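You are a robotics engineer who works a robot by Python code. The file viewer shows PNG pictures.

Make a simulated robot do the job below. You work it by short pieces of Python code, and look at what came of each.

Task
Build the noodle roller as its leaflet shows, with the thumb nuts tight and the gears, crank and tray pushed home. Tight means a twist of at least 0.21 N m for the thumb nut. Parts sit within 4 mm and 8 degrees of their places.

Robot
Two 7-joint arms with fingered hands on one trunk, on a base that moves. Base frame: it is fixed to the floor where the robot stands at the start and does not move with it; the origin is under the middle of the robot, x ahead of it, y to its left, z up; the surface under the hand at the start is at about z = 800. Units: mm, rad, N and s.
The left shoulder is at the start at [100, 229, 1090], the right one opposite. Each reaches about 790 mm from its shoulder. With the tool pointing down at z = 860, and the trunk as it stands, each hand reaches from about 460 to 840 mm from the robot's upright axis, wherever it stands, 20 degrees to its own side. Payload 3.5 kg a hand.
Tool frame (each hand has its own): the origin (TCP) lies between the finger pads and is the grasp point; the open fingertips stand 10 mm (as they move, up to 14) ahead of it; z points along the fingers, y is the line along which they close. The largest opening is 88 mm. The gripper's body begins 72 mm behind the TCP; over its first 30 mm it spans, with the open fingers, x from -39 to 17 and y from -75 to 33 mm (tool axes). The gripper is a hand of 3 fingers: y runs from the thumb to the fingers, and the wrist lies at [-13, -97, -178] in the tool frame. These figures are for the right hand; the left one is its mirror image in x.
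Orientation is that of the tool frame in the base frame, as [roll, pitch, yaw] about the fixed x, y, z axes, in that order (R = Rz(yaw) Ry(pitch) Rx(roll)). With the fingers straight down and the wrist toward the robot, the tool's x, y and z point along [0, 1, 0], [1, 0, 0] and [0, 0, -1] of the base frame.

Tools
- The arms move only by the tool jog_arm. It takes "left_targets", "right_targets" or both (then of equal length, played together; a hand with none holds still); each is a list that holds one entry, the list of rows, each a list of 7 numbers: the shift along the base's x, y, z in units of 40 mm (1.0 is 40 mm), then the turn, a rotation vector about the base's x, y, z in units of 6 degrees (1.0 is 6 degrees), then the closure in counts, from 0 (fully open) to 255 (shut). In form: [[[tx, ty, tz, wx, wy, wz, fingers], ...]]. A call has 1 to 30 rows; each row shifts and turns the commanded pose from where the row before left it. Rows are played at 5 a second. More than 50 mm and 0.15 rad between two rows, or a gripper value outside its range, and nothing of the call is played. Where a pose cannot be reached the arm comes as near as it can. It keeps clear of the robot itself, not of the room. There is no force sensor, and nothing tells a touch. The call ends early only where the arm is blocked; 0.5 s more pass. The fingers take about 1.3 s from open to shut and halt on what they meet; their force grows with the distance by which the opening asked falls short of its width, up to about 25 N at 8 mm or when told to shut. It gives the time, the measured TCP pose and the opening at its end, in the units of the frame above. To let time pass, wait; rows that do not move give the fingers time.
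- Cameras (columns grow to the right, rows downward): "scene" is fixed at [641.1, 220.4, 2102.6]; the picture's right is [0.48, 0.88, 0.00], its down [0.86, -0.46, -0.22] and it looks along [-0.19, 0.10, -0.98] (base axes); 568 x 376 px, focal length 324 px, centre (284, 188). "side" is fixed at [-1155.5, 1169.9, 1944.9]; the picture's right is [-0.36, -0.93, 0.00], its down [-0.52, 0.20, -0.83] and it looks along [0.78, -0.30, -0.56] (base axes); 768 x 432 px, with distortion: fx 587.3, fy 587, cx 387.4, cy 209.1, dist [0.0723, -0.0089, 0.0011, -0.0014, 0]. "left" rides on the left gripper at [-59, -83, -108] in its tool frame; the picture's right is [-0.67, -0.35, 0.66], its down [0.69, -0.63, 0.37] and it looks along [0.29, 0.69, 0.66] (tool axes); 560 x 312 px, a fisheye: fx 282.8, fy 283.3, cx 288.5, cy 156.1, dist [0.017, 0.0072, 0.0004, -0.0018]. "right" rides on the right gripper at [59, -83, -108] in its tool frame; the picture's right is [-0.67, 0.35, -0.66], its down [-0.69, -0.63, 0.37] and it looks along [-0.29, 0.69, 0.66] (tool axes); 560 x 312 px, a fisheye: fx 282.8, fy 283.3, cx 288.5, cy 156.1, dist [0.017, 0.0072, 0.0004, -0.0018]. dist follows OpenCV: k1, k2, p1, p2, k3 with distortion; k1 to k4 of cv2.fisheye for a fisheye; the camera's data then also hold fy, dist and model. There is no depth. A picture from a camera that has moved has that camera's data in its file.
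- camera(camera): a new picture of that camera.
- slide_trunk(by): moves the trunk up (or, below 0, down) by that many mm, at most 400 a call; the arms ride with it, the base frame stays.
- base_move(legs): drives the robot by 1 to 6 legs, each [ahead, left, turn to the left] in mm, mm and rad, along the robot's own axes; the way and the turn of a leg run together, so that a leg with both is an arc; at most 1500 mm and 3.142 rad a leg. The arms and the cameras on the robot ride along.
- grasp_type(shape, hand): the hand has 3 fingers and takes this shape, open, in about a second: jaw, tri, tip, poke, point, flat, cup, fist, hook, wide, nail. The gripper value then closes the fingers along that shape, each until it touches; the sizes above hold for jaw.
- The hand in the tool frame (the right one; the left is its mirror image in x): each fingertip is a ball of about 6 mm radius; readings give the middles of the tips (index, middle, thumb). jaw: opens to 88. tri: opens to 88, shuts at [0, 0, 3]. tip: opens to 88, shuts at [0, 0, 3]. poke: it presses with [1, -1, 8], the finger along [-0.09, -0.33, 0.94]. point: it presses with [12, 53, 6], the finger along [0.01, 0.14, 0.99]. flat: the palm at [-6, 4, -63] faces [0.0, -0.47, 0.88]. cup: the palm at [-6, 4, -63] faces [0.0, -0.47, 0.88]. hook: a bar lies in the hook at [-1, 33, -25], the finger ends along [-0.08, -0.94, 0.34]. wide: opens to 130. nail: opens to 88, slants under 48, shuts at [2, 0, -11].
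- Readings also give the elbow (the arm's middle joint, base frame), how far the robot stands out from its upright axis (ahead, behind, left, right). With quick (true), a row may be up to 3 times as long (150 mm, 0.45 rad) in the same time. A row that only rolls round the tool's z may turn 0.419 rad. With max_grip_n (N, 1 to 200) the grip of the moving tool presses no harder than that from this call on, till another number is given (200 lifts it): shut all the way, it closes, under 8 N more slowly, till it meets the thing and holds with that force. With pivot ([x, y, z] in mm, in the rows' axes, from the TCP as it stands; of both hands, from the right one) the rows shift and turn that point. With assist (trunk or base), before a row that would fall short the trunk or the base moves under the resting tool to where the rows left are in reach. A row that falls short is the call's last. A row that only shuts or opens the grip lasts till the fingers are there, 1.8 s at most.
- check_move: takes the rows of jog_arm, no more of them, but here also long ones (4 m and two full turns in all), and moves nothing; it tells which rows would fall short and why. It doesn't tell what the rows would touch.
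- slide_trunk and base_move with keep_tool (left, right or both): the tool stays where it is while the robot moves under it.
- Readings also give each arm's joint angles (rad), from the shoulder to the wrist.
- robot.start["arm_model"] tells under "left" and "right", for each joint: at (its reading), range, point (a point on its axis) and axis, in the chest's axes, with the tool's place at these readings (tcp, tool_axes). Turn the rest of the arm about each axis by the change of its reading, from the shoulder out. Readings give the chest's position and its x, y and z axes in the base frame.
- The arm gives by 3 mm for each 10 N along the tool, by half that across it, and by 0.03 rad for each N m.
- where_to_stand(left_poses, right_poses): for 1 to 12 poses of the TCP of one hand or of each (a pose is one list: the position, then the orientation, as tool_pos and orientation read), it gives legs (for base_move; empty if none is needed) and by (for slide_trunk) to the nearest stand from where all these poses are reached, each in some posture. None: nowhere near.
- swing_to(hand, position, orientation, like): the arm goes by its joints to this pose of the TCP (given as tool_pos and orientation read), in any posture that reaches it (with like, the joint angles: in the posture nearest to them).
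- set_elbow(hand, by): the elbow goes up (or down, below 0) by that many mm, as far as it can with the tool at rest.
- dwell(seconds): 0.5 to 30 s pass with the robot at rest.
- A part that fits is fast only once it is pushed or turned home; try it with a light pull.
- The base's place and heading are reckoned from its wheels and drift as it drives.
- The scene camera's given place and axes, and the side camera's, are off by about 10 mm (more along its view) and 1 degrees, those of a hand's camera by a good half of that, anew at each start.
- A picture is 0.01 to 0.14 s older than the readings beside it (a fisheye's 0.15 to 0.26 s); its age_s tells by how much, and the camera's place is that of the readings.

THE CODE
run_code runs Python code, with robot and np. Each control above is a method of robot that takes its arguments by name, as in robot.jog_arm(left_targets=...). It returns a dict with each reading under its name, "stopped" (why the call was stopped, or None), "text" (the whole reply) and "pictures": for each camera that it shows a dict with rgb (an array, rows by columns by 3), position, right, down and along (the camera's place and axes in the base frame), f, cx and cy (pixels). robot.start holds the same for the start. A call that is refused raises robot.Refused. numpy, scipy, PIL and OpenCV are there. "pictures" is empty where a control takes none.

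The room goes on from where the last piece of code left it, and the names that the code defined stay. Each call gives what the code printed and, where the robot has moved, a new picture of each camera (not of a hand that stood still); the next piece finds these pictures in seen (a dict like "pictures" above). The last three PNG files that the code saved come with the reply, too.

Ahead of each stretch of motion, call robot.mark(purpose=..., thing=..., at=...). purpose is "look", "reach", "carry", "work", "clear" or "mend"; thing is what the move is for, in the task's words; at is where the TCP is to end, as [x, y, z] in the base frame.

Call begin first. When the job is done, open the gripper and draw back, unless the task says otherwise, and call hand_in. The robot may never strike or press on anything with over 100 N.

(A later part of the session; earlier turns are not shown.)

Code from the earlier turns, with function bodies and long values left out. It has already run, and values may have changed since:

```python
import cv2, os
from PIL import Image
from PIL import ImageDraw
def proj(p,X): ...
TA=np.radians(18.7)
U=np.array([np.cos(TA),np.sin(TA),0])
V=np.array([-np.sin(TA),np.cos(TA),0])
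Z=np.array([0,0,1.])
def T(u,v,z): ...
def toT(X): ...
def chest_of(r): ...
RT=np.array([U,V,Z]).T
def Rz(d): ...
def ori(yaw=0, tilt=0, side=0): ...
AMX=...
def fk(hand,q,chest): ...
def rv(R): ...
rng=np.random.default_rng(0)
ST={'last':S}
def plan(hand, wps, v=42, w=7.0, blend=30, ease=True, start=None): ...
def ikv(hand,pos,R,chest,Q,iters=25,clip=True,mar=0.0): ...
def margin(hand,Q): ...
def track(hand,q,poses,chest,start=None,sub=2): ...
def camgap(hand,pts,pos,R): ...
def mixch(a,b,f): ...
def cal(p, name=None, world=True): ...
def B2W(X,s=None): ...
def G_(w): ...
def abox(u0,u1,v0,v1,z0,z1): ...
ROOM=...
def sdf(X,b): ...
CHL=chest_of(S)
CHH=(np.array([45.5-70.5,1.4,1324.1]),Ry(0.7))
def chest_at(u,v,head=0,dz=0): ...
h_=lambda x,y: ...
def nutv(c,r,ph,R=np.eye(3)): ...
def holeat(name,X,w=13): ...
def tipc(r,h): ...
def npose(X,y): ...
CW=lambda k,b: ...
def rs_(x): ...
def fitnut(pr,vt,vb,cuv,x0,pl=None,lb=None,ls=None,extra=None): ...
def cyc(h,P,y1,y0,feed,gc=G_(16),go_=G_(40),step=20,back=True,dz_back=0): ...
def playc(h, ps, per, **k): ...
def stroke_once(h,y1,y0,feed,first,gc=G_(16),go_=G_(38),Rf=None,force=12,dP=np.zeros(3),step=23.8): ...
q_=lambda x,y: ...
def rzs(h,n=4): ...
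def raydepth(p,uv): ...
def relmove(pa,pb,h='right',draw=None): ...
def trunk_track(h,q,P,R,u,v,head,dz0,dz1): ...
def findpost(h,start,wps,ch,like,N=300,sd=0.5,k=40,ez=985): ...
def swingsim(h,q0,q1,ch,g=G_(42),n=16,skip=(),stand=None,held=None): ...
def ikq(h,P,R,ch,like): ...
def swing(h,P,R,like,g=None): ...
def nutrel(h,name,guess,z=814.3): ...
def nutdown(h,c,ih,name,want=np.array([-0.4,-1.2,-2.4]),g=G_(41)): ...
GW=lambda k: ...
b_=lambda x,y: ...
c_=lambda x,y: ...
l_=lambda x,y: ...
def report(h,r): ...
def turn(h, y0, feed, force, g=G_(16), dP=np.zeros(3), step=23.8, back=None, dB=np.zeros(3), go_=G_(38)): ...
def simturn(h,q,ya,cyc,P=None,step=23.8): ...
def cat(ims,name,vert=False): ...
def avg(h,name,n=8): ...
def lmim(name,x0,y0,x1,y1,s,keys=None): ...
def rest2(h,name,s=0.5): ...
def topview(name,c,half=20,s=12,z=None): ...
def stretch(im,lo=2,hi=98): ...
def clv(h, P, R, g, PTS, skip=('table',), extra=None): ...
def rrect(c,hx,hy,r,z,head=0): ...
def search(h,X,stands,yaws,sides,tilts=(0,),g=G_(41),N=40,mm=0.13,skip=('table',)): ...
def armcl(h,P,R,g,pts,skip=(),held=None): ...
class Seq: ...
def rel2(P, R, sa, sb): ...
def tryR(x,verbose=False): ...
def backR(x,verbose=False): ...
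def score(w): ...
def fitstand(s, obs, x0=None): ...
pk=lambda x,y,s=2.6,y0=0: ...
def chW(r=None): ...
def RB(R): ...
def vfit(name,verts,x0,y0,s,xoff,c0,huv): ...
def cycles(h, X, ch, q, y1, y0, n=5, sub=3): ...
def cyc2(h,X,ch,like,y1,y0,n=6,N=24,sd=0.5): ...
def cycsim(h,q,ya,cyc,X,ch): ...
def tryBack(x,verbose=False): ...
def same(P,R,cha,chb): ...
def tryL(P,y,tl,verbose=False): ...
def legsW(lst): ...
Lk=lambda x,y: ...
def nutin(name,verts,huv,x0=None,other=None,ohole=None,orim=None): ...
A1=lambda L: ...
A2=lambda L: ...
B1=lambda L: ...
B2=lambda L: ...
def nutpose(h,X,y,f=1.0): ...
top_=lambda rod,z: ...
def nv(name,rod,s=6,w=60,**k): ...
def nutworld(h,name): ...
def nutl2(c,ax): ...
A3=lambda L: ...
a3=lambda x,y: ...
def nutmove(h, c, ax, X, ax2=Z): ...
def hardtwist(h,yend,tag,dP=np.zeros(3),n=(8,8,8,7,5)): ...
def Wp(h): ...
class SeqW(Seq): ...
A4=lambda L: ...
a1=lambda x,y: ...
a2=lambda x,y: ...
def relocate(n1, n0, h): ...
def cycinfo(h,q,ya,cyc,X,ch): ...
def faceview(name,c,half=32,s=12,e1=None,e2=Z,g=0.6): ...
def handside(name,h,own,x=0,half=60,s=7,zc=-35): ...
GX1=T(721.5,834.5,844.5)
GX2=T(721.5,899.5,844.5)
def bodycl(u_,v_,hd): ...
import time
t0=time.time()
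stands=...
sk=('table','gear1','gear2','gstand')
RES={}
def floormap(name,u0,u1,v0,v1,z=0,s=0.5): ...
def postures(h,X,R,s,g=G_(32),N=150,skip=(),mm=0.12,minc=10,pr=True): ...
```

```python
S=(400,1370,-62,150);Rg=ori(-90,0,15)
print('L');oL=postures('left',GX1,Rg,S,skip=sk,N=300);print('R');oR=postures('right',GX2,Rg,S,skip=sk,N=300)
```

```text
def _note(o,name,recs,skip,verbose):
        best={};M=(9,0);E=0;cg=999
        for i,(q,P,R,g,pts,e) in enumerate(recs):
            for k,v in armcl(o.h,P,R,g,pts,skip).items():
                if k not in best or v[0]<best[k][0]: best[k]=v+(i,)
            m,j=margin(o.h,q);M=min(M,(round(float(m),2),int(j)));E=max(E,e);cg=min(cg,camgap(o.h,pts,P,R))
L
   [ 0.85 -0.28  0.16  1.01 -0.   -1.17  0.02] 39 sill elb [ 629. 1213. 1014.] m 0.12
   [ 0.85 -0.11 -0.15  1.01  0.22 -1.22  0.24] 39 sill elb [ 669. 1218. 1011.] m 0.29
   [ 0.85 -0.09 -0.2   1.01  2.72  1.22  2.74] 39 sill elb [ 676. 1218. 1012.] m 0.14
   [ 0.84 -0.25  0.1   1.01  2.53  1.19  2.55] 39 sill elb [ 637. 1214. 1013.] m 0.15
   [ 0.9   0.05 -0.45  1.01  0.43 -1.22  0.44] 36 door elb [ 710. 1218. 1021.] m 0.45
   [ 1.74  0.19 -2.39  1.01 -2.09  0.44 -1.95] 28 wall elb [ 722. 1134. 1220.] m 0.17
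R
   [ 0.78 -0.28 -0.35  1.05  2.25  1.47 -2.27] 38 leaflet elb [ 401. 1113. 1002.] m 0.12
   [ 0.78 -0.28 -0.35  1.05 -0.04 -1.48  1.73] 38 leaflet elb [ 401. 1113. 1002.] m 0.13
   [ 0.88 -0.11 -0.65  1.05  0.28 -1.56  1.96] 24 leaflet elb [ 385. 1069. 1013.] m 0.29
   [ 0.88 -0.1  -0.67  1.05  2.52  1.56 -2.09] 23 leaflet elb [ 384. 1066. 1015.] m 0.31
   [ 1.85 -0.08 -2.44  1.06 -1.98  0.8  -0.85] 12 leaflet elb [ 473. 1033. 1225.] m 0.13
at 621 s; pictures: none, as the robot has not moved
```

```python
def selfm(h,X,R,s,like,g=G_(32),skip=()):
    # family of postures on one branch: vary q2
    ch=chest_at(*s);Q=np.tile(np.array(like,float),(9,1));f=np.linspace(-1,1.6,9)
    Q+=f[:,None]*np.array([0.03,0.18,-0.3,0,0.25,-0.03,0.22]);Q,e,pts=ikv(h,X,R,ch,Q,15,False);m=margin(h,Q)[0]
    A=[];rr=[]
    for a,b,ra,k in((1,3,50,5),(3,4,45,2),(4,5,40,6),(5,6,44,2)):
        for f in np.linspace(0,1,k): A.append(pts[:,a]*(1-f)+pts[:,b]*f);rr.append(ra)
    A=np.stack(A,1);rr=np.array(rr);D=np.stack([(sdf(A,ROOM[k])-rr).min(1) for k in('leaflet','wall','door','table','gusL')],1).min(1)
    sc=np.where((e<0.5)&(Q[:,3]>0.55),np.minimum(D,m*200),-99);i=sc.argmax();return round(sc[i]),round(D[i]),Q[i].round(2),toT(pts[i,3]).round(0)
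out=[]
for u_ in(380,410,440,470):
  for v_ in(1340,1370,1400,1430):
    for hd in(-50,-58,-66,-74):
      for dz in(80,150,220):
        s=(u_,v_,hd,dz);bc=bodycl(*s[:3])
        if min(bc)<35: continue
        a=selfm('left',GX1,Rg,s,[0.85,-0.11,-0.15,1.01,0.22,-1.22,0.24]);b=selfm('right',GX2,ori(-90,0,18),s,[0.8,-0.15,-0.5,1.1,0.15,-1.5,1.8])
        out.append((min(a[0],b[0]),s,bc,a,b))
out.sort(key=lambda a:-a[0])
for o in out[:14]: print(o)
```

```text
(39, (380, 1400, -50, 80), (120, 109), (49, 49, array([ 1.34, -0.15, -0.45,  0.6 ,  0.53, -1.13,  0.31]), array([ 679., 1218., 1035.])), (39, 39, array([ 0.75, -0.2 , -0.11,  1.48,  0.03, -1.76,  1.64]), array([ 418., 1123.,  907.])))
(39, (410, 1370, -50, 80), (90, 79), (42, 49, array([ 1.12, -0.19, -0.37,  0.96,  0.41, -1.37,  0.38]), array([ 695., 1216.,  981.])), (39, 39, array([ 0.62, -0.18, -0.22,  1.68,  0.1 , -1.88,  1.71]), array([ 420., 1108.,  886.])))
(39, (410, 1400, -50, 80), (120, 79), (43, 43, array([ 1.34, -0.16, -0.57,  0.65,  0.57, -1.17,  0.43]), array([ 703., 1218., 1032.])), (39, 39, array([ 0.67, -0.12, -0.17,  1.62,  0.14, -1.84,  1.68]), array([ 421., 1116.,  892.])))
(39, (410, 1400, -58, 80), (117, 68), (49, 49, array([ 1.08, -0.15, -0.21,  0.99,  0.33, -1.4 ,  0.35]), array([ 689., 1215.,  974.])), (39, 39, array([ 0.77, -0.19, -0.26,  1.44,  0.13, -1.76,  1.68]), array([ 413., 1117.,  911.])))
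(39, (410, 1430, -58, 80), (147, 68), (49, 49, array([ 1.26, -0.11, -0.31,  0.7 ,  0.4 , -1.22,  0.38]), array([ 696., 1219., 1018.])), (39, 39, array([ 0.83, -0.14, -0.22,  1.36,  0.16, -1.71,  1.65]), array([ 414., 1126.,  920.])))
(39, (440, 1340, -58, 80), (57, 38), (39, 49, array([ 0.82, -0.21, -0.26,  1.39,  0.31, -1.64,  0.39]), array([ 691., 1201.,  921.])), (39, 39, array([ 0.59, -0.19, -0.42,  1.7 ,  0.16, -1.94,  1.79]), array([ 414., 1091.,  883.])))
(39, (440, 1370, -58, 80), (87, 38), (40, 48, array([ 0.94, -0.2 , -0.24,  1.22,  0.3 , -1.54,  0.4 ]), array([ 698., 1208.,  943.])), (39, 39, array([ 0.65, -0.14, -0.37,  1.64,  0.2 , -1.9 ,  1.76]), array([ 415., 1099.,  889.])))
(39, (440, 1370, -58, 150), (87, 38), (45, 47, array([ 0.92, -0.18, -0.31,  0.89,  0.22, -1.18,  0.37]), array([ 699., 1218., 1027.])), (39, 39, array([ 0.54, -0.2 , -0.31,  1.4 , -0.02, -1.53,  1.63]), array([ 406., 1132.,  961.])))
(39, (440, 1400, -58, 80), (117, 38), (41, 43, array([ 1.07, -0.2 , -0.23,  1.  ,  0.28, -1.42,  0.4 ]), array([ 703., 1214.,  972.])), (39, 39, array([ 0.71, -0.09, -0.32,  1.58,  0.24, -1.85,  1.73]), array([ 415., 1107.,  897.])))
(39, (440, 1430, -58, 80), (147, 38), (41, 43, array([ 1.25, -0.2 , -0.22,  0.71,  0.28, -1.25,  0.39]), array([ 703., 1218., 1014.])), (39, 39, array([ 0.77, -0.04, -0.29,  1.5 ,  0.28, -1.79,  1.7 ]), array([ 414., 1116.,  907.])))
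(38, (380, 1370, -50, 80), (90, 109), (49, 49, array([ 1.16, -0.09, -0.45,  0.93,  0.53, -1.33,  0.38]), array([ 692., 1217.,  990.])), (38, 38, array([ 0.7 , -0.19, -0.22,  1.54,  0.08, -1.85,  1.75]), array([ 409., 1098.,  899.])))
(38, (380, 1400, -58, 80), (117, 98), (49, 49, array([ 1.11, -0.04, -0.29,  0.97,  0.45, -1.37,  0.35]), array([ 688., 1216.,  980.])), (38, 38, array([ 0.87, -0.21, -0.26,  1.29,  0.11, -1.71,  1.72]), array([ 403., 1109.,  929.])))
(38, (380, 1430, -58, 80), (147, 98), (49, 49, array([ 1.3 ,  0.  , -0.5 ,  0.67,  0.6 , -1.16,  0.39]), array([ 694., 1218., 1030.])), (38, 38, array([ 0.93, -0.16, -0.23,  1.21,  0.14, -1.64,  1.69]), array([ 404., 1119.,  940.])))
(37, (410, 1340, -50, 150), (60, 79), (48, 48, array([ 0.99, -0.13, -0.56,  0.85,  0.42, -1.13,  0.39]), array([ 698., 1218., 1040.])), (37, 37, array([ 0.48, -0.2 , -0.28,  1.48, -0.07, -1.61,  1.72]), array([ 397., 1109.,  952.])))
at 621 s; pictures: none, as the robot has not moved
```

```python
def ovl(name,polys,box,s):
    p=cal(name);im=Image.fromarray(p['rgb']).crop(box).resize(((box[2]-box[0])*s,(box[3]-box[1])*s),Image.LANCZOS);d=ImageDraw.Draw(im,'RGBA')
    for X,c in polys:
        uv=(proj(p,np.array(X))-box[:2]+0.5)*s;d.line([tuple(a) for a in uv],fill=c,width=1)
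    return im
c0=B2W([*ST['last']['robot x, y, heading'][:2],0]);print(toT(c0))
po=[(rrect(c0,195,150,70,z),c) for z,c in((850,(255,0,0)),(900,(0,255,0)),(950,(0,128,255)))]
ovl('sd6',po,(440,20,720,320),4).save('a.png');ovl('sc6',po,(80,0,300,200),5).save('b.png')
```

```text
[-25.18435733 219.09170735   0.        ]
at 621 s; pictures: a.png, b.png
```

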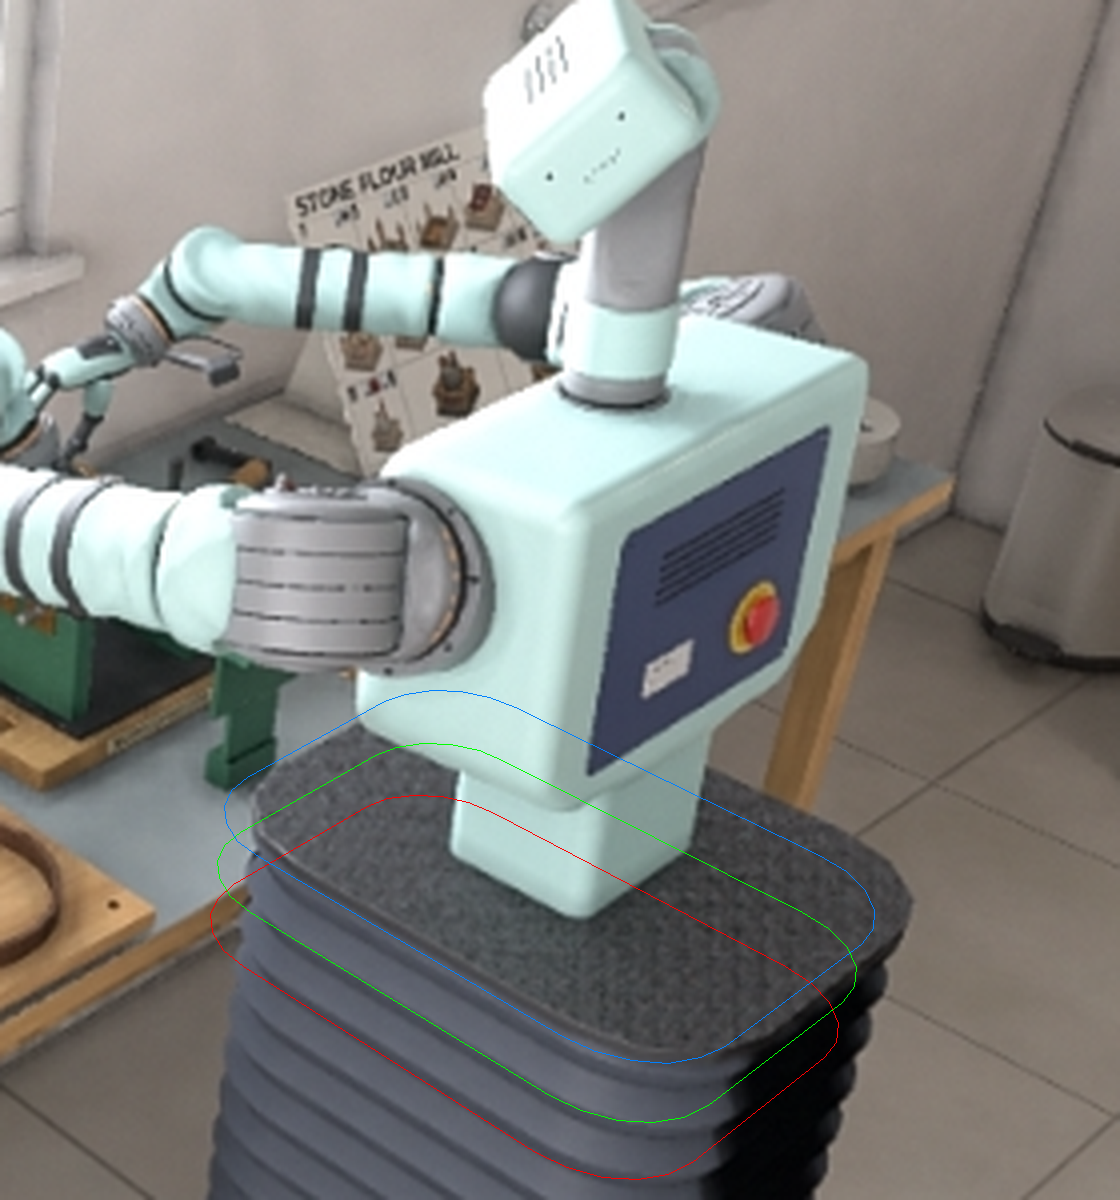

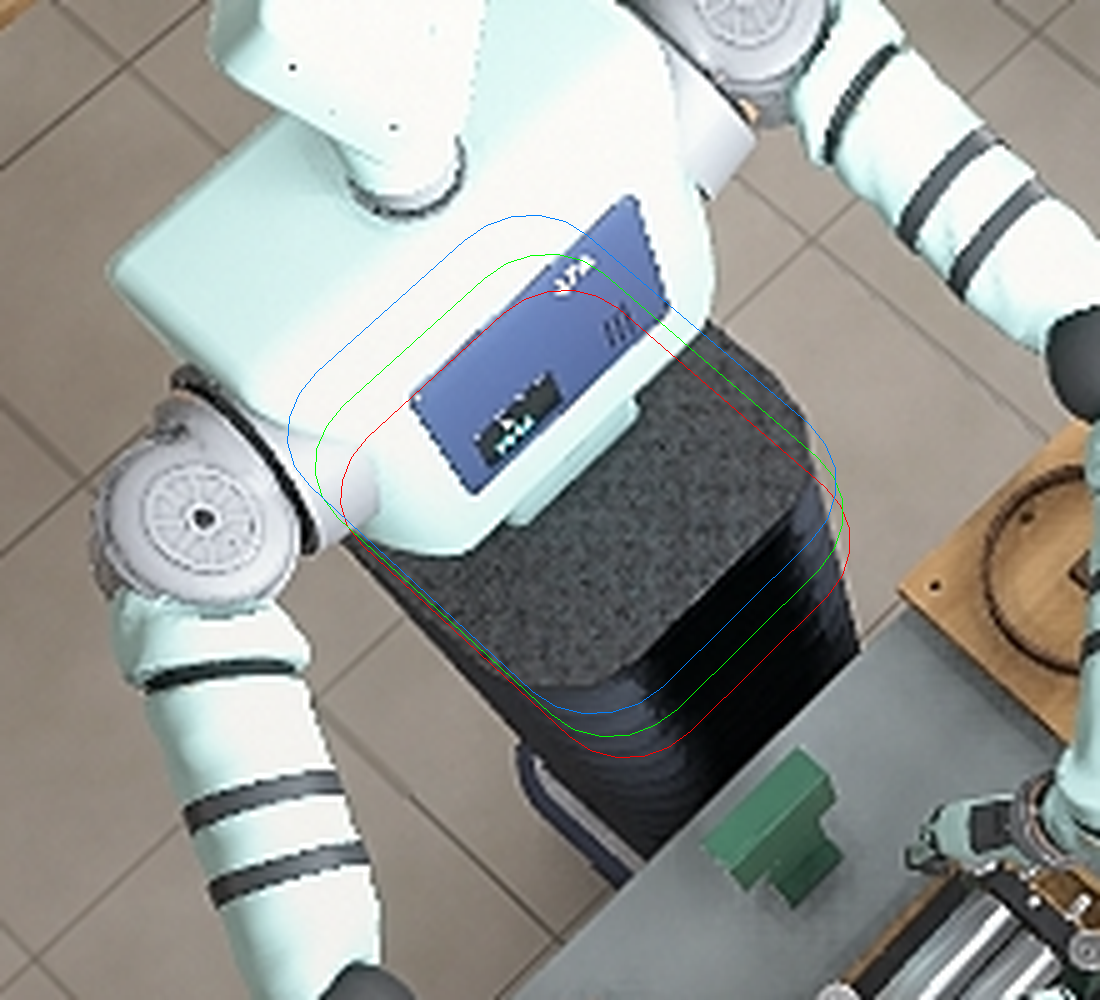

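```python
def selfboxes(s):
    u_,v_,hd,dz=s;R=RT@Rz(hd);c=T(u_,v_,0);fx=-0.27*(dz-150)
    return [(c+R@np.array([-38+fx,0,(795+dz)/2]),np.array([195,148,(795+dz)/2]),R),(c+R@np.array([-5+fx,0,1030+dz]),np.array([100,150,150]),R)]
def armsph(pts,f0=0.0):
    A=[];rr=[]
    for a,b,ra,fs in((1,3,50,np.linspace(max(f0,0),1,5)),(3,4,45,(0,1)),(4,5,40,np.linspace(0,1,6)),(5,6,44,(0,1))):
        for f in fs: A.append(pts[...,a,:]*(1-f)+pts[...,b,:]*f);rr.append(ra)
    return np.stack(A,-2),np.array(rr)
def selfcl(pts,s):
    A,rr=armsph(pts,0.4);return np.minimum(*[(sdf(A,b)-rr).min(-1) for b in selfboxes(s)])
def selfm(h,X,R,s,like,n=12):
    ch=chest_at(*s);Q=np.tile(np.array(like,float),(n,1));f=np.linspace(-1,4,n)
    Q+=f[:,None]*np.array([0.06,0.18,-0.3,0,0.22,-0.02,0.2]);Q,e,pts=ikv(h,X,R,ch,Q,15,False);m=margin(h,Q)[0]
    A,rr=armsph(pts);D=np.stack([(sdf(A,ROOM[k])-rr).min(1) for k in('leaflet','wall','door','table')],1).min(1);Sc=selfcl(pts,s)
    sc=np.where((e<0.5)&(Q[:,3]>0.55)&(camgap(h,pts,X,R)>58),np.minimum(np.minimum(D,Sc+10),m*200),-99);i=sc.argmax();return round(sc[i]),round(D[i]),round(Sc[i]),Q[i].round(2),toT(pts[i,3]).round(0)
out=[]
for u_ in(340,380,420,460):
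  for v_ in(1330,1380,1430,1480,1540):
    for hd in(-10,-25,-40,-50,-60,-70,-80):
      for dz in(80,150):
        s=(u_,v_,hd,dz);bc=bodycl(*s[:3])
        if min(bc)<35: continue
        a=selfm('left',GX1,Rg,s,[0.85,-0.11,-0.15,1.01,0.22,-1.22,0.24]) if hd<-30 else (-99,);b=selfm('right',GX2,ori(-90,0,15),s,[0.8,-0.15,-0.5,1.1,0.15,-1.5,1.8])
        out.append((s,bc,a,b))
print('both')
for o in sorted(out,key=lambda a:-min(a[2][0],a[3][0]))[:6]: print(o)
print('L')
for o in sorted(out,key=lambda a:-a[2][0])[:8]: print(o[:3])
print('R')
for o in sorted(out,key=lambda a:-a[3][0])[:12]: print(o[:2],o[3])
```

```text
both
((420, 1480, -70, 80), (199, 52), (49, 49, 40, array([ 1.21, -0.04,  0.01,  0.73,  0.2 , -1.25,  0.31]), array([ 687., 1219., 1009.])), (37, 39, 27, array([ 1.22, -0.12, -0.49,  0.8 ,  0.38, -1.43,  1.68]), array([ 411., 1133., 1006.])))
((420, 1430, -60, 80), (147, 57), (38, 49, 28, array([ 1.19, -0.13, -0.21,  0.8 ,  0.32, -1.29,  0.37]), array([ 697., 1218., 1001.])), (36, 36, 30, array([ 0.91, -0.02, -0.41,  1.33,  0.36, -1.8 ,  1.81]), array([ 405., 1094.,  933.])))
((380, 1430, -60, 80), (147, 97), (49, 49, 41, array([ 1.22, -0.01, -0.33,  0.77,  0.48, -1.24,  0.36]), array([ 689., 1219., 1010.])), (33, 33, 27, array([ 1.04, -0.08, -0.42,  1.11,  0.33, -1.7 ,  1.84]), array([ 397., 1091.,  962.])))
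((420, 1430, -70, 150), (149, 52), (48, 48, 40, array([ 0.98,  0.  , -0.21,  0.79,  0.26, -1.13,  0.37]), array([ 698., 1218., 1042.])), (32, 32, 24, array([ 1.17, -0.13, -0.89,  0.64,  0.5 , -1.22,  1.88]), array([ 406., 1108., 1077.])))
((340, 1430, -60, 80), (147, 137), (49, 49, 54, array([ 1.29,  0.14, -0.59,  0.7 ,  0.74, -1.14,  0.37]), array([ 686., 1218., 1033.])), (31, 31, 25, array([ 1.21, -0.14, -0.44,  0.81,  0.3 , -1.54,  1.86]), array([ 392., 1092., 1003.])))
((420, 1430, -70, 80), (149, 52), (45, 45, 38, array([ 0.98, -0.  , -0.12,  1.16,  0.35, -1.51,  0.41]), array([ 701., 1210.,  952.])), (31, 31, 25, array([ 1.12, -0.1 , -0.62,  1.06,  0.46, -1.63,  1.86]), array([ 395., 1092.,  978.])))
L
((340, 1330, -50, 80), (50, 149), (49, 49, 42, array([ 1.04,  0.06, -0.5 ,  1.18,  0.66, -1.43,  0.4 ]), array([ 691., 1213.,  965.])))
((340, 1330, -50, 150), (50, 149), (49, 49, 48, array([ 1.11,  0.11, -0.87,  0.83,  0.75, -1.  ,  0.42]), array([ 692., 1215., 1068.])))
((340, 1330, -60, 80), (47, 137), (49, 49, 47, array([ 0.84,  0.12, -0.26,  1.44,  0.59, -1.61,  0.37]), array([ 680., 1202.,  924.])))
((340, 1330, -60, 150), (47, 137), (49, 49, 48, array([ 0.8 ,  0.13, -0.37,  1.16,  0.5 , -1.26,  0.3 ]), array([ 675., 1218., 1003.])))
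((340, 1330, -70, 80), (49, 132), (49, 49, 60, array([ 0.68,  0.23, -0.13,  1.65,  0.64, -1.73,  0.43]), array([ 688., 1193.,  901.])))
((340, 1330, -70, 150), (49, 132), (49, 49, 63, array([ 0.62,  0.26, -0.26,  1.4 ,  0.53, -1.38,  0.37]), array([ 690., 1216.,  978.])))
((340, 1330, -80, 80), (57, 135), (49, 49, 74, array([ 0.52,  0.34,  0.02,  1.83,  0.71, -1.81,  0.48]), array([ 695., 1186.,  886.])))
((340, 1330, -80, 150), (57, 135), (49, 49, 65, array([ 0.43,  0.24,  0.01,  1.6 ,  0.49, -1.48,  0.29]), array([ 667., 1209.,  950.])))
R
((340, 1380, -10, 150), (157, 227)) (44, 44, 40, array([ 0.28, -0.02,  0.37,  1.83,  0.01, -1.75,  1.64]), array([ 420., 1122.,  926.]))
((340, 1430, -10, 80), (207, 227)) (44, 44, 54, array([ 0.42,  0.11,  0.5 ,  1.97,  0.25, -2.02,  1.61]), array([ 458., 1128.,  861.]))
((340, 1430, -10, 150), (207, 227)) (44, 44, 52, array([ 0.32,  0.09,  0.45,  1.74,  0.08, -1.69,  1.58]), array([ 428., 1139.,  931.]))
((340, 1430, -25, 80), (178, 209)) (44, 44, 42, array([ 0.61,  0.05,  0.22,  1.73,  0.17, -1.95,  1.65]), array([ 439., 1118.,  881.]))
((340, 1480, -10, 80), (257, 227)) (44, 44, 81, array([ 0.39,  0.34,  0.47,  1.84,  0.45, -2.  ,  1.71]), array([ 440., 1114.,  875.]))
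((340, 1480, -10, 150), (257, 227)) (44, 44, 65, array([ 0.36,  0.19,  0.52,  1.62,  0.14, -1.62,  1.51]), array([ 435., 1156.,  941.]))
((340, 1480, -25, 80), (228, 209)) (44, 44, 55, array([ 0.65,  0.16,  0.28,  1.61,  0.23, -1.87,  1.6 ]), array([ 440., 1133.,  893.]))
((340, 1480, -25, 150), (228, 209)) (44, 44, 53, array([ 0.59,  0.13,  0.27,  1.35,  0.04, -1.53,  1.55]), array([ 423., 1147.,  967.]))
((340, 1480, -40, 80), (208, 168)) (44, 44, 35, array([ 0.89, -0.03,  0.16,  1.28,  0.04, -1.67,  1.54]), array([ 432., 1146.,  932.]))
((340, 1540, -10, 80), (317, 227)) (44, 44, 97, array([ 0.41,  0.49,  0.51,  1.66,  0.5 , -1.86,  1.63]), array([ 439., 1133.,  897.]))
((340, 1540, -10, 150), (317, 227)) (44, 44, 81, array([ 0.41,  0.33,  0.57,  1.43,  0.2 , -1.51,  1.44]), array([ 444., 1174.,  959.]))
((340, 1540, -25, 80), (288, 209)) (44, 44, 71, array([ 0.72,  0.3 ,  0.32,  1.43,  0.27, -1.74,  1.53]), array([ 443., 1152.,  915.]))
at 621 s; pictures: none, as the robot has not moved
```

```python
def rel(s,a,l,z): return T(s[0],s[1],0)+RT@Rz(s[2])@np.array([a,l,z])
class SQ(Seq):
    def _note(o,name,recs,skip,verbose):
        Seq._note(o,name,recs,skip,False);_,M,E,cg,b=o.log[-1]
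        sc=min(float(selfcl(r[4],o.s)) for r in (recs if name=='jog' else recs[-1:]))
        o.recs=recs
        if verbose: print(o.h,name,'n',len(recs),'marg',M,'err %.1f cg %.0f self %.0f'%(E,cg,sc),b,'q',o.q.round(2),'elb',toT(o.pts[3]).round(0),'tcp',toT(o.P).round(0))
S5=(-31,219,0,150);SA=(350,1460,-12,150);SB=(335,1330,-62,150)
qL=ST['last']['left_joint angles'];qR=ST['last']['right_joint angles']
L=SQ('left',qL,S5);print(toT(L.P))
L.jog([(L.P+Z*45,None),(rel(S5,310,250,1000),ori(-28,0,15))],skip=('nutFL','capL','rod-5474','pinL','frameL'))
L.move((-31,1300,0,150),False);L.move(SA,False);L.move(SB,False)
L.jog([(T(690,1030,950),Rg),(GX1+Z*70+V*30,Rg),(GX1+Z*45,Rg),(GX1,Rg)],skip=sk)
R_=SQ('right',qR,S5)
FRt=top_('FR',958.5)
R_.jog([(FRt+Z*50,ori(30)),(FRt,ori(30))],skip=('nutFR','capR','rod-54-74','pinR','frameR'))
R_.jog([(FRt,ori(-6))],skip=('nutFR','capR','rod-54-74','pinR','frameR'))
R_.jog([(FRt+Z*45,None),(rel(S5,320,-290,1000),ori(-78,0,15))],skip=('nutFR','capR','rod-54-74','pinR','frameR'))
R_.move((-31,1300,0,150),False);R_.move(SA,False)
R_.jog([(T(700,1030,950),Rg),(GX2+Z*70+V*30,Rg),(GX2+Z*45,Rg),(GX2,Rg)],skip=sk)
```

```text
[429.25131825 200.25451823 934.76123352]
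left jog n 18 marg (-0.27, 4) err 0.0 cg 77 self 76 [('rollF', (32, 'thumb', 0)), ('rollF2', (35, 'thumb', 0)), ('rollR', (58, 'thumb', 0))] q [ 0.85  1.68 -1.08  2.79  0.94 -1.36  1.45] elb [ 101.  749. 1259.] tcp [ 279.  469. 1000.]
left move n 14 marg (-0.27, 4) err 0.0 cg 102 self 118 [('ring', (133, 'fing', 0)), ('cradleR', (154, 'fing', 2)), ('cradleL', (154, 'fing', 4))] q [ 0.85  1.68 -1.08  2.79  0.94 -1.36  1.45] elb [ 101. 1830. 1259.] tcp [ 279. 1550. 1000.]
left move n 14 marg (-0.27, 4) err 0.0 cg 102 self 118 [('door', (46, 'fing', 13)), ('wall', (48, 'fing', 13)), ('table', (524, 'fing', 0))] q [ 0.85  1.68 -1.08  2.79  0.94 -1.36  1.45] elb [ 590. 1950. 1259.] tcp [ 705. 1640. 1000.]
left move n 14 marg (-0.27, 4) err 0.0 cg 102 self 118 [('door', (-103, 'upper', 10)), ('wall', (-89, 'upper', 9)), ('leaflet', (195, 'knuck', 13))] q [ 0.85  1.68 -1.08  2.79  0.94 -1.36  1.45] elb [ 865. 1462. 1259.] tcp [ 701. 1174. 1000.]
left jog n 11 marg (-0.21, 4) err 0.0 cg 102 self 89 [('door', (-101, 'upper', 4)), ('wall', (-92, 'upper', 5)), ('sill', (26, 'wrist', 8))] q [ 1.13  0.55 -1.23  1.22  0.88 -1.01  0.86] elb [ 769. 1195. 1100.] tcp [722. 834. 844.]
right jog n 9 marg (0.4, 4) err 0.0 cg 100 self 116 [('rollF2', (10, 'fing', 8)), ('rollF', (11, 'fing', 8)), ('nutBR', (24, 'thumb', 0))] q [ 1.29  1.23 -1.42  2.09  1.13 -0.93  1.17] elb [ 229. -246. 1225.] tcp [440.  51. 958.]
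right jog n 7 marg (0.36, 4) err 0.1 cg 100 self 125 [('rollF2', (9, 'fing', 1)), ('rollF', (12, 'fing', 0)), ('rollR', (35, 'fing', 0))] q [ 1.31  1.08 -1.42  2.15  1.16 -1.57  2.1 ] elb [ 258. -216. 1210.] tcp [440.  51. 958.]
right jog n 13 marg (-1.0, 7) err 0.0 cg 100 self 115 [('rollF2', (31, 'fing', 0)), ('rollF', (36, 'fing', 0)), ('postpins', (38, 'fing', 11))] q [ 1.54  1.34 -1.75  2.67  1.83 -2.32  4.  ] elb [ 214. -253. 1280.] tcp [ 289.  -71. 1000.]
right move n 14 marg (-1.0, 7) err 0.0 cg 100 self 115 [('guard', (42, 'fing', 2)), ('postpins', (79, 'fing', 0)), ('posts', (86, 'fing', 0))] q [ 1.54  1.34 -1.75  2.67  1.83 -2.32  4.  ] elb [ 214.  828. 1280.] tcp [ 289. 1010. 1000.]
right move n 14 marg (-1.0, 7) err 0.0 cg 100 self 115 [('leaflet', (103, 'fing', 10)), ('door', (143, 'cam', 13)), ('wall', (146, 'cam', 13))] q [ 1.54  1.34 -1.75  2.67  1.83 -2.32  4.  ] elb [ 491.  947. 1280.] tcp [ 603. 1110. 1000.]
right jog n 9 marg (-0.87, 7) err 0.0 cg 100 self 135 [('leaflet', (-24, 'fore', 8)), ('wall', (30, 'cam', 6)), ('sill', (62, 'palm', 5))] q [ 1.05  1.34 -1.59  1.7   1.01 -1.32  2.91] elb [ 454.  930. 1198.] tcp [722. 900. 844.]
at 621 s; pictures: none, as the robot has not moved
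```

```python
print(CHL,CHH)
r=ST['last'];x_,y_,hd_=r['robot x, y, heading'];cp_,cR_=chest_of(r);Rb=Rz(-np.degrees(hd_))
CH150=(Rb@(cp_-np.array([x_,y_,0]))+np.array([-1.9,1,0]),Rb@cR_);print(CH150,mixch(CHL,CHH,.6))
def chest_at(u,v,head=0,dz=0):
    cp,cR=mixch(CHL,CH150,dz/150) if dz<=150 else mixch(CH150,CHH,(dz-150)/100);R=Rz(np.degrees(TA)+head)
    return R@(cp-np.array([-1.9,1,0]))+T(u,v,0),R@cR
S5=(-25.2,219.1,np.degrees(hd_-TA)+0.31,150);print(S5,toT(fk('left',qL,chest_at(*S5))[0]),toT(Wp('left')[0]))
def torel(s,X): return ((RT@Rz(s[2])).T@(X-T(s[0],s[1],0))).round(0)
for SB in [(335,1330,-62,150),(320,1340,-70,150),(330,1380,-68,150)]:
    a=selfm('left',GX1,Rg,SB,[0.85,-0.11,-0.15,1.01,0.22,-1.22,0.24]);print(SB,a)
    L=SQ('left',a[3],SB);L.jog([(GX1,Rg)],verbose=False);L.jog([(GX1+Z*45,Rg),(GX1+Z*75+V*30,Rg),(T(680,1030,950),Rg),(T(600,1060,960),ori(-85,0,15))],skip=sk);print(torel(SB,L.P),torel(SB,L.pts[3]))
for SA in [(350,1460,-12,150),(330,1480,-25,150),(380,1520,-25,150)]:
    a=selfm('right',GX2,Rg,SA,[0.4,0.2,0.5,1.6,0.15,-1.6,1.5]);print(SA,a)
    L=SQ('right',a[3],SA);L.jog([(GX2,Rg)],verbose=False);L.jog([(GX2+Z*45,Rg),(GX2+Z*75+V*30,Rg),(T(690,1030,950),Rg),(T(660,1100,960),ori(-70,0,15))],skip=sk);print(torel(SA,L.P),torel(SA,L.pts[3]))
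```

```text
(array([  45.5,    1.4, 1067.1]), array([[ 0.9697,  0.    ,  0.2444],
       [ 0.    ,  1.    ,  0.    ],
       [-0.2444,  0.    ,  0.9697]])) (array([ -25. ,    1.4, 1324.1]), array([[ 0.99992537,  0.        ,  0.012217  ],
       [ 0.        ,  1.        ,  0.        ],
       [-0.012217  ,  0.        ,  0.99992537]]))
(array([  -8.12474691,   -4.1480604 , 1229.1       ]), array([[ 0.99784381,  0.00125677,  0.06526244],
       [-0.00113736,  1.00002458, -0.0009872 ],
       [-0.0653    ,  0.0009    ,  0.9979    ]])) (array([   3.2,    1.4, 1221.3]), array([[ 0.9944025 ,  0.        ,  0.10589197],
       [ 0.        ,  1.        ,  0.        ],
       [-0.10589197,  0.        ,  0.9944025 ]]))
(-25.2, 219.1, np.float64(0.6894945778564137), 150) [435.26413529 200.01575561 961.32898192] [437.36824235 203.69874792 958.75931902]
(335, 1330, -62, 150) (49, 49, 52, array([ 0.8 ,  0.25, -0.51,  1.11,  0.6 , -1.18,  0.37]), array([ 690., 1219., 1026.]))
left jog n 10 marg (0.13, 4) err 0.0 cg 93 self 36 [('sill', (26, 'wrist', 1)), ('leaflet', (28, 'cam', 2)), ('door', (37, 'upper', 3))] q [ 0.26  0.17 -0.53  2.38  0.76 -2.37  0.99] elb [ 626. 1352.  938.] tcp [ 600. 1060.  960.]
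[363. 107. 960.] [118. 267. 938.]
(320, 1340, -70, 150) (49, 49, 39, array([ 0.63,  0.09,  0.02,  1.23,  0.39, -1.28,  0.07]), array([ 624., 1210.,  990.]))
left jog n 10 marg (0.07, 4) err 0.0 cg 71 self -47 [('sill', (26, 'wrist', 1)), ('leaflet', (28, 'cam', 2)), ('gusL', (54, 'cam', 0))] q [ 0.03 -0.26 -0.21  2.45  0.36 -2.15  0.31] elb [ 478. 1347.  938.] tcp [ 600. 1060.  960.]
[359. 167. 960.] [ 48. 151. 938.]
(330, 1380, -68, 150) (49, 49, 57, array([ 0.88,  0.28, -0.48,  0.92,  0.6 , -1.08,  0.34]), array([ 682., 1217., 1047.]))
left jog n 10 marg (0.22, 4) err 0.0 cg 95 self 52 [('sill', (26, 'wrist', 1)), ('leaflet', (28, 'cam', 2)), ('door', (31, 'upper', 4))] q [ 0.32  0.21 -0.45  2.29  0.78 -2.34  1.03] elb [ 641. 1355.  947.] tcp [ 600. 1060.  960.]
[398. 130. 960.] [140. 278. 947.]
(350, 1460, -12, 150) (44, 44, 61, array([ 0.34,  0.11,  0.47,  1.61,  0.06, -1.6 ,  1.52]), array([ 431., 1153.,  947.]))
right jog n 9 marg (0.1, 2) err 0.0 cg 100 self -41 [('wall', (30, 'cam', 0)), ('leaflet', (35, 'wrist', 0)), ('sill', (61, 'palm', 1))] q [ 0.13 -0.31  0.14  2.41  0.1  -2.1   1.31] elb [ 390. 1291.  941.] tcp [ 660. 1100.  960.]
[ 378. -288.  960.] [  75. -157.  941.]
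(330, 1480, -25, 150) (44, 44, 47, array([ 0.64,  0.04,  0.38,  1.21, -0.12, -1.41,  1.48]), array([ 429., 1162.,  989.]))
right jog n 9 marg (-0.01, 2) err 0.1 cg 100 self -40 [('wall', (30, 'cam', 0)), ('leaflet', (35, 'wrist', 0)), ('sill', (61, 'palm', 1))] q [ 0.32 -0.41  0.11  2.13 -0.03 -1.93  1.16] elb [ 387. 1318.  964.] tcp [ 660. 1100.  960.]
[ 460. -205.  960.] [ 121. -123.  964.]
(380, 1520, -25, 150) (44, 44, 72, array([ 0.51,  0.26,  0.23,  1.31,  0.16, -1.48,  1.54]), array([ 426., 1154.,  978.]))
right jog n 9 marg (0.25, 4) err 0.1 cg 100 self 6 [('wall', (30, 'cam', 0)), ('leaflet', (35, 'wrist', 0)), ('sill', (61, 'palm', 1))] q [ 0.24 -0.13  0.1   2.26  0.34 -2.14  1.35] elb [ 393. 1289.  937.] tcp [ 660. 1100.  960.]
[ 431. -262.  960.] [ 109. -204.  937.]
at 621 s; pictures: none, as the robot has not moved
```

```python
def elbsim(h,q,ch,dz,n=30):
    P,R,pts,_=fk(h,q,ch);z1=pts[3][2]+dz;Q=np.array([q],float);rec=[]
    for i in range(200):
        P0_,R0_,pts,_=fk(h,Q[0],ch);J=np.zeros((6,7));dE=np.zeros(7)
        for j in range(7):
            qq=Q[0].copy();qq[j]+=1e-4;P1,R1,p1,_=fk(h,qq,ch);J[:3,j]=(P1-P0_)/1e-4/200;J[3:,j]=rv(R1@R0_.T)/1e-4;dE[j]=(p1[3][2]-pts[3][2])/1e-4
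        nv_=np.linalg.svd(J)[2][-1];s_=dE@nv_;e=z1-pts[3][2]
        if abs(e)<2 or abs(s_)<5: break
        Q,_,_=ikv(h,P,R,ch,Q+nv_*np.clip(e/s_,-0.12,0.12),5,False)
    return Q[0]
def quick(h,q,s,wps,g=G_(32),keys=('leaflet','wall','door','table','sill')):
    ch=chest_at(*s);P,R=fk(h,q,ch)[:2];ps=plan(h,wps,start=[P,R,g],v=50,w=10,ease=False);tr=track(h,q,ps,ch,sub=1)
    Q=np.array([t[0] for t in tr]);pts=np.array([t[1] for t in tr]);A,rr=armsph(pts)
    D={k:(sdf(A,ROOM[k])-rr).min() for k in keys};k=min(D,key=D.get)
    return Q[-1],D[k],k,selfcl(pts,s).min(),margin(h,Q)[0].min(),max(t[2] for t in tr),pts
# left: natural carry
res_=[]
for a_,l_,z_,y_ in[(420,200,1000,-25),(440,130,1000,-20),(420,280,1000,-25),(460,200,1040,-20)]:
    L=SQ('left',qL,S5);L.jog([(L.P+Z*45,None),(rel(S5,a_,l_,z_),ori(y_,0,15))],skip=('nutFL','capL','rod-5474','pinL','frameL'));print(torel(S5,L.pts[3]))
    for de in(0,-80,-150):
        q=elbsim('left',L.q,chest_at(*S5),de) if de else L.q
        for u_ in(200,250,300,340):
          for v_ in(1320,1370):
            for hd in(-55,-70,-85):
                s=(u_,v_,hd,150)
                o=quick('left',q,s,[(T(680,1020,950),Rg),(GX1+Z*60+V*30,Rg),(GX1,Rg)],keys=('leaflet','wall','door','table'))
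                if o[5]<1: res_.append((round(min(o[1],o[3]+10,o[4]*200)),(a_,l_,z_,y_),de,s,round(o[1]),o[2],round(o[3]),round(o[4],2),o[0].round(2)))
for de in(0,-80,-150):
    for o in sorted([a for a in res_ if a[2]==de],key=lambda a:-a[0])[:4]: print(o)
```

```text
left jog n 18 marg (0.15, 4) err 0.0 cg 77 self 65 [('rollF2', (47, 'thumb', 0)), ('rollF', (48, 'fing', 0)), ('rollR', (66, 'thumb', 0))] q [ 1.12  1.28 -1.22  2.36  1.11 -1.45  1.39] elb [ 193.  700. 1225.] tcp [ 392.  424. 1000.]
[ 224.  478. 1225.]
left jog n 19 marg (0.28, 4) err 0.0 cg 77 self 65 [('rollF2', (47, 'thumb', 0)), ('rollF', (48, 'fing', 0)), ('rollR', (65, 'thumb', 0))] q [ 1.32  1.   -1.36  2.23  1.21 -1.67  1.69] elb [ 262.  635. 1224.] tcp [ 413.  354. 1000.]
[ 292.  412. 1224.]
left jog n 18 marg (0.18, 4) err 0.1 cg 77 self 65 [('rollF2', (47, 'thumb', 0)), ('rollF', (48, 'fing', 0)), ('rollR', (66, 'thumb', 0))] q [ 0.94  1.54 -1.11  2.34  1.08 -1.13  1.11] elb [ 123.  736. 1252.] tcp [ 391.  504. 1000.]
[ 155.  515. 1252.]
left jog n 19 marg (0.28, 4) err 0.0 cg 77 self 65 [('rollF2', (47, 'thumb', 0)), ('rollF', (48, 'fing', 0)), ('rollR', (65, 'thumb', 0))] q [ 1.33  1.26 -1.29  2.24  1.28 -1.46  1.41] elb [ 213.  685. 1261.] tcp [ 432.  425. 1040.]
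[ 244.  463. 1261.]
(12, (440, 130, 1000, -20), 0, (200, 1320, -85, 150), 12, 'door', 123, np.float64(0.08), array([ 0.95,  1.28, -1.48,  1.38,  0.89, -0.52,  0.93]))
(12, (440, 130, 1000, -20), 0, (200, 1370, -85, 150), 12, 'door', 122, np.float64(0.17), array([ 1.03,  1.13, -1.5 ,  1.12,  1.14, -0.49,  0.66]))
(12, (460, 200, 1040, -20), 0, (200, 1320, -85, 150), 12, 'door', 135, np.float64(0.13), array([ 0.94,  1.28, -1.46,  1.38,  0.9 , -0.52,  0.92]))
(12, (460, 200, 1040, -20), 0, (200, 1370, -85, 150), 12, 'door', 126, np.float64(0.21), array([ 1.01,  1.13, -1.47,  1.12,  1.14, -0.5 ,  0.65]))
(17, (420, 200, 1000, -25), -80, (200, 1370, -70, 150), 17, 'door', 82, np.float64(0.26), array([ 1.03,  0.55, -0.83,  0.6 ,  1.15, -0.74, -0.01]))
(16, (420, 280, 1000, -25), -80, (200, 1370, -70, 150), 16, 'door', 81, np.float64(0.36), array([ 1.01,  0.53, -0.75,  0.6 ,  1.1 , -0.76, -0.02]))
(15, (460, 200, 1040, -20), -80, (200, 1370, -70, 150), 15, 'door', 82, np.float64(0.34), array([ 1.04,  0.56, -0.88,  0.6 ,  1.18, -0.72,  0.  ]))
(14, (420, 280, 1000, -25), -80, (200, 1320, -70, 150), 14, 'door', 99, np.float64(0.3), array([ 0.82,  0.72, -0.74,  1.03,  1.  , -0.88,  0.24]))
(37, (420, 280, 1000, -25), -150, (200, 1320, -70, 150), 37, 'leaflet', 92, np.float64(0.31), array([ 0.75,  0.62, -0.49,  1.03,  0.91, -0.98,  0.13]))
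(37, (420, 280, 1000, -25), -150, (200, 1370, -70, 150), 37, 'leaflet', 77, np.float64(0.37), array([ 0.97,  0.48, -0.52,  0.6 ,  0.96, -0.82, -0.08]))
(37, (460, 200, 1040, -20), -150, (200, 1320, -70, 150), 37, 'leaflet', 93, np.float64(0.3), array([ 0.76,  0.64, -0.54,  1.03,  0.93, -0.96,  0.15]))
(36, (420, 200, 1000, -25), -150, (200, 1320, -70, 150), 36, 'leaflet', 93, np.float64(0.22), array([ 0.76,  0.64, -0.52,  1.03,  0.92, -0.97,  0.14]))
at 621 s; pictures: none, as the robot has not moved
```

```python
ch5=chest_at(*S5);res_=[]
for a_,l_,z_,y_ in[(420,-250,1000,-60),(400,-350,1000,-70),(450,-300,1000,-65),(350,-400,1000,-75)]:
    X=rel(S5,a_,l_,z_);R=ori(y_,0,15);q0,e=ikq('right',X,R,ch5,[0.5,0.3,0,2.1,0.5,-2.0,1.6]);ze=fk('right',q0,ch5)[2][3][2]
    for zel in(970,1000,1040,1080):
        q=elbsim('right',q0,ch5,zel-ze);pts=fk('right',q,ch5)[2];print((a_,l_,z_,y_),zel,q.round(2),torel(S5,pts[3]),round(selfcl(pts,S5)),round(margin('right',q)[0],2))
        for u_ in(250,320,380):
          for v_ in(1400,1460,1520,1580):
            for hd in(0,-15,-30):
                s=(u_,v_,hd,150)
                if toT(fk('right',q,chest_at(*s))[0])[0]>700: continue
                o=quick('right',q,s,[(T(690,1020,950),Rg),(GX2+Z*60+V*30,Rg),(GX2,Rg)],keys=('leaflet','wall','door','table'))
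                if o[5]<1: res_.append((round(min(o[1],o[3]+10,o[4]*200)),(a_,l_,z_,y_),zel,s,round(o[1]),o[2],round(o[3]),round(o[4],2),o[0].round(2)))
for o in sorted(res_,key=lambda a:-a[0]+a[3][1]/40)[:16]: print(o)
```

```text
(420, -250, 1000, -60) 970 [ 0.36 -0.43  0.14  2.29 -0.11 -2.16  1.34] [ 129. -116.  970.] -42 -0.03
(420, -250, 1000, -60) 1000 [ 0.42 -0.63  0.29  2.3  -0.33 -1.91  1.08] [ 127.  -67. 1000.] -53 -0.22
(420, -250, 1000, -60) 1040 [ 0.55 -0.81  0.51  2.3  -0.51 -1.67  0.85] [ 128.  -25. 1040.] -56 -0.41
(420, -250, 1000, -60) 1080 [ 0.79 -0.95  0.82  2.32 -0.62 -1.48  0.68] [ 132.    3. 1080.] -55 -0.55
(400, -350, 1000, -70) 970 [ 0.46 -0.36  0.48  2.34 -0.05 -2.14  1.22] [ 157. -141.  970.] -25 0.04
(400, -350, 1000, -70) 1000 [ 0.6  -0.52  0.67  2.35 -0.25 -1.91  0.96] [ 169.  -95. 1000.] -29 -0.12
(400, -350, 1000, -70) 1040 [ 0.81 -0.66  0.94  2.36 -0.4  -1.69  0.72] [ 184.  -56. 1040.] -31 -0.26
(400, -350, 1000, -70) 1080 [ 1.06 -0.74  1.25  2.37 -0.5  -1.51  0.54] [ 197.  -30. 1080.] -35 -0.34
(450, -300, 1000, -65) 970 [ 0.42 -0.03  0.12  2.18  0.42 -2.51  1.87] [ 166. -230.  954.] 33 0.34
(450, -300, 1000, -65) 1000 [ 0.42 -0.03  0.12  2.18  0.42 -2.51  1.87] [ 166. -230.  954.] 33 0.34
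(450, -300, 1000, -65) 1040 [ 0.42 -0.03  0.12  2.18  0.42 -2.51  1.87] [ 166. -230.  954.] 33 0.34
(450, -300, 1000, -65) 1080 [ 0.42 -0.03  0.12  2.18  0.42 -2.51  1.87] [ 166. -230.  954.] 33 0.34
(350, -400, 1000, -75) 970 [ 0.49 -0.36  0.7   2.47  0.01 -2.13  1.07] [ 160. -144.  970.] -25 0.04
(350, -400, 1000, -75) 1000 [ 0.65 -0.49  0.9   2.47 -0.16 -1.94  0.82] [ 181. -105. 1000.] -20 -0.09
(350, -400, 1000, -75) 1040 [ 0.88 -0.59  1.17  2.48 -0.28 -1.74  0.59] [ 204.  -72. 1040.] -21 -0.19
(350, -400, 1000, -75) 1080 [ 1.13 -0.64  1.44  2.49 -0.36 -1.57  0.39] [ 223.  -51. 1080.] -22 -0.24
(40, (450, -300, 1000, -65), 970, (380, 1580, -30, 150), 40, 'leaflet', 54, np.float64(0.51), array([ 0.73,  0.48, -0.14,  0.91,  0.37, -1.26,  1.63]))
(40, (450, -300, 1000, -65), 1000, (380, 1580, -30, 150), 40, 'leaflet', 54, np.float64(0.51), array([ 0.73,  0.48, -0.14,  0.91,  0.37, -1.26,  1.63]))
(40, (450, -300, 1000, -65), 1040, (380, 1580, -30, 150), 40, 'leaflet', 54, np.float64(0.51), array([ 0.73,  0.48, -0.14,  0.91,  0.37, -1.26,  1.63]))
(40, (450, -300, 1000, -65), 1080, (380, 1580, -30, 150), 40, 'leaflet', 54, np.float64(0.51), array([ 0.73,  0.48, -0.14,  0.91,  0.37, -1.26,  1.63]))
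(39, (450, -300, 1000, -65), 970, (250, 1580, -15, 150), 39, 'leaflet', 51, np.float64(0.23), array([ 1.  ,  0.57, -0.12,  0.27,  0.26, -0.94,  1.62]))
(39, (450, -300, 1000, -65), 970, (320, 1580, -15, 150), 39, 'leaflet', 53, np.float64(0.43), array([ 0.56,  0.6 ,  0.08,  1.  ,  0.38, -1.32,  1.67]))
(39, (450, -300, 1000, -65), 1000, (250, 1580, -15, 150), 39, 'leaflet', 51, np.float64(0.23), array([ 1.  ,  0.57, -0.12,  0.27,  0.26, -0.94,  1.62]))
(39, (450, -300, 1000, -65), 1000, (320, 1580, -15, 150), 39, 'leaflet', 53, np.float64(0.43), array([ 0.56,  0.6 ,  0.08,  1.  ,  0.38, -1.32,  1.67]))
(39, (450, -300, 1000, -65), 1040, (250, 1580, -15, 150), 39, 'leaflet', 51, np.float64(0.23), array([ 1.  ,  0.57, -0.12,  0.27,  0.26, -0.94,  1.62]))
(39, (450, -300, 1000, -65), 1040, (320, 1580, -15, 150), 39, 'leaflet', 53, np.float64(0.43), array([ 0.56,  0.6 ,  0.08,  1.  ,  0.38, -1.32,  1.67]))
(39, (450, -300, 1000, -65), 1080, (250, 1580, -15, 150), 39, 'leaflet', 51, np.float64(0.23), array([ 1.  ,  0.57, -0.12,  0.27,  0.26, -0.94,  1.62]))
(39, (450, -300, 1000, -65), 1080, (320, 1580, -15, 150), 39, 'leaflet', 53, np.float64(0.43), array([ 0.56,  0.6 ,  0.08,  1.  ,  0.38, -1.32,  1.67]))
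(36, (450, -300, 1000, -65), 970, (380, 1520, -30, 150), 36, 'leaflet', 48, np.float64(0.46), array([ 0.6 ,  0.42, -0.15,  1.2 ,  0.37, -1.47,  1.78]))
(36, (450, -300, 1000, -65), 1000, (380, 1520, -30, 150), 36, 'leaflet', 48, np.float64(0.46), array([ 0.6 ,  0.42, -0.15,  1.2 ,  0.37, -1.47,  1.78]))
(36, (450, -300, 1000, -65), 1040, (380, 1520, -30, 150), 36, 'leaflet', 48, np.float64(0.46), array([ 0.6 ,  0.42, -0.15,  1.2 ,  0.37, -1.47,  1.78]))
(36, (450, -300, 1000, -65), 1080, (380, 1520, -30, 150), 36, 'leaflet', 48, np.float64(0.46), array([ 0.6 ,  0.42, -0.15,  1.2 ,  0.37, -1.47,  1.78]))
at 621 s; pictures: none, as the robot has not moved
```

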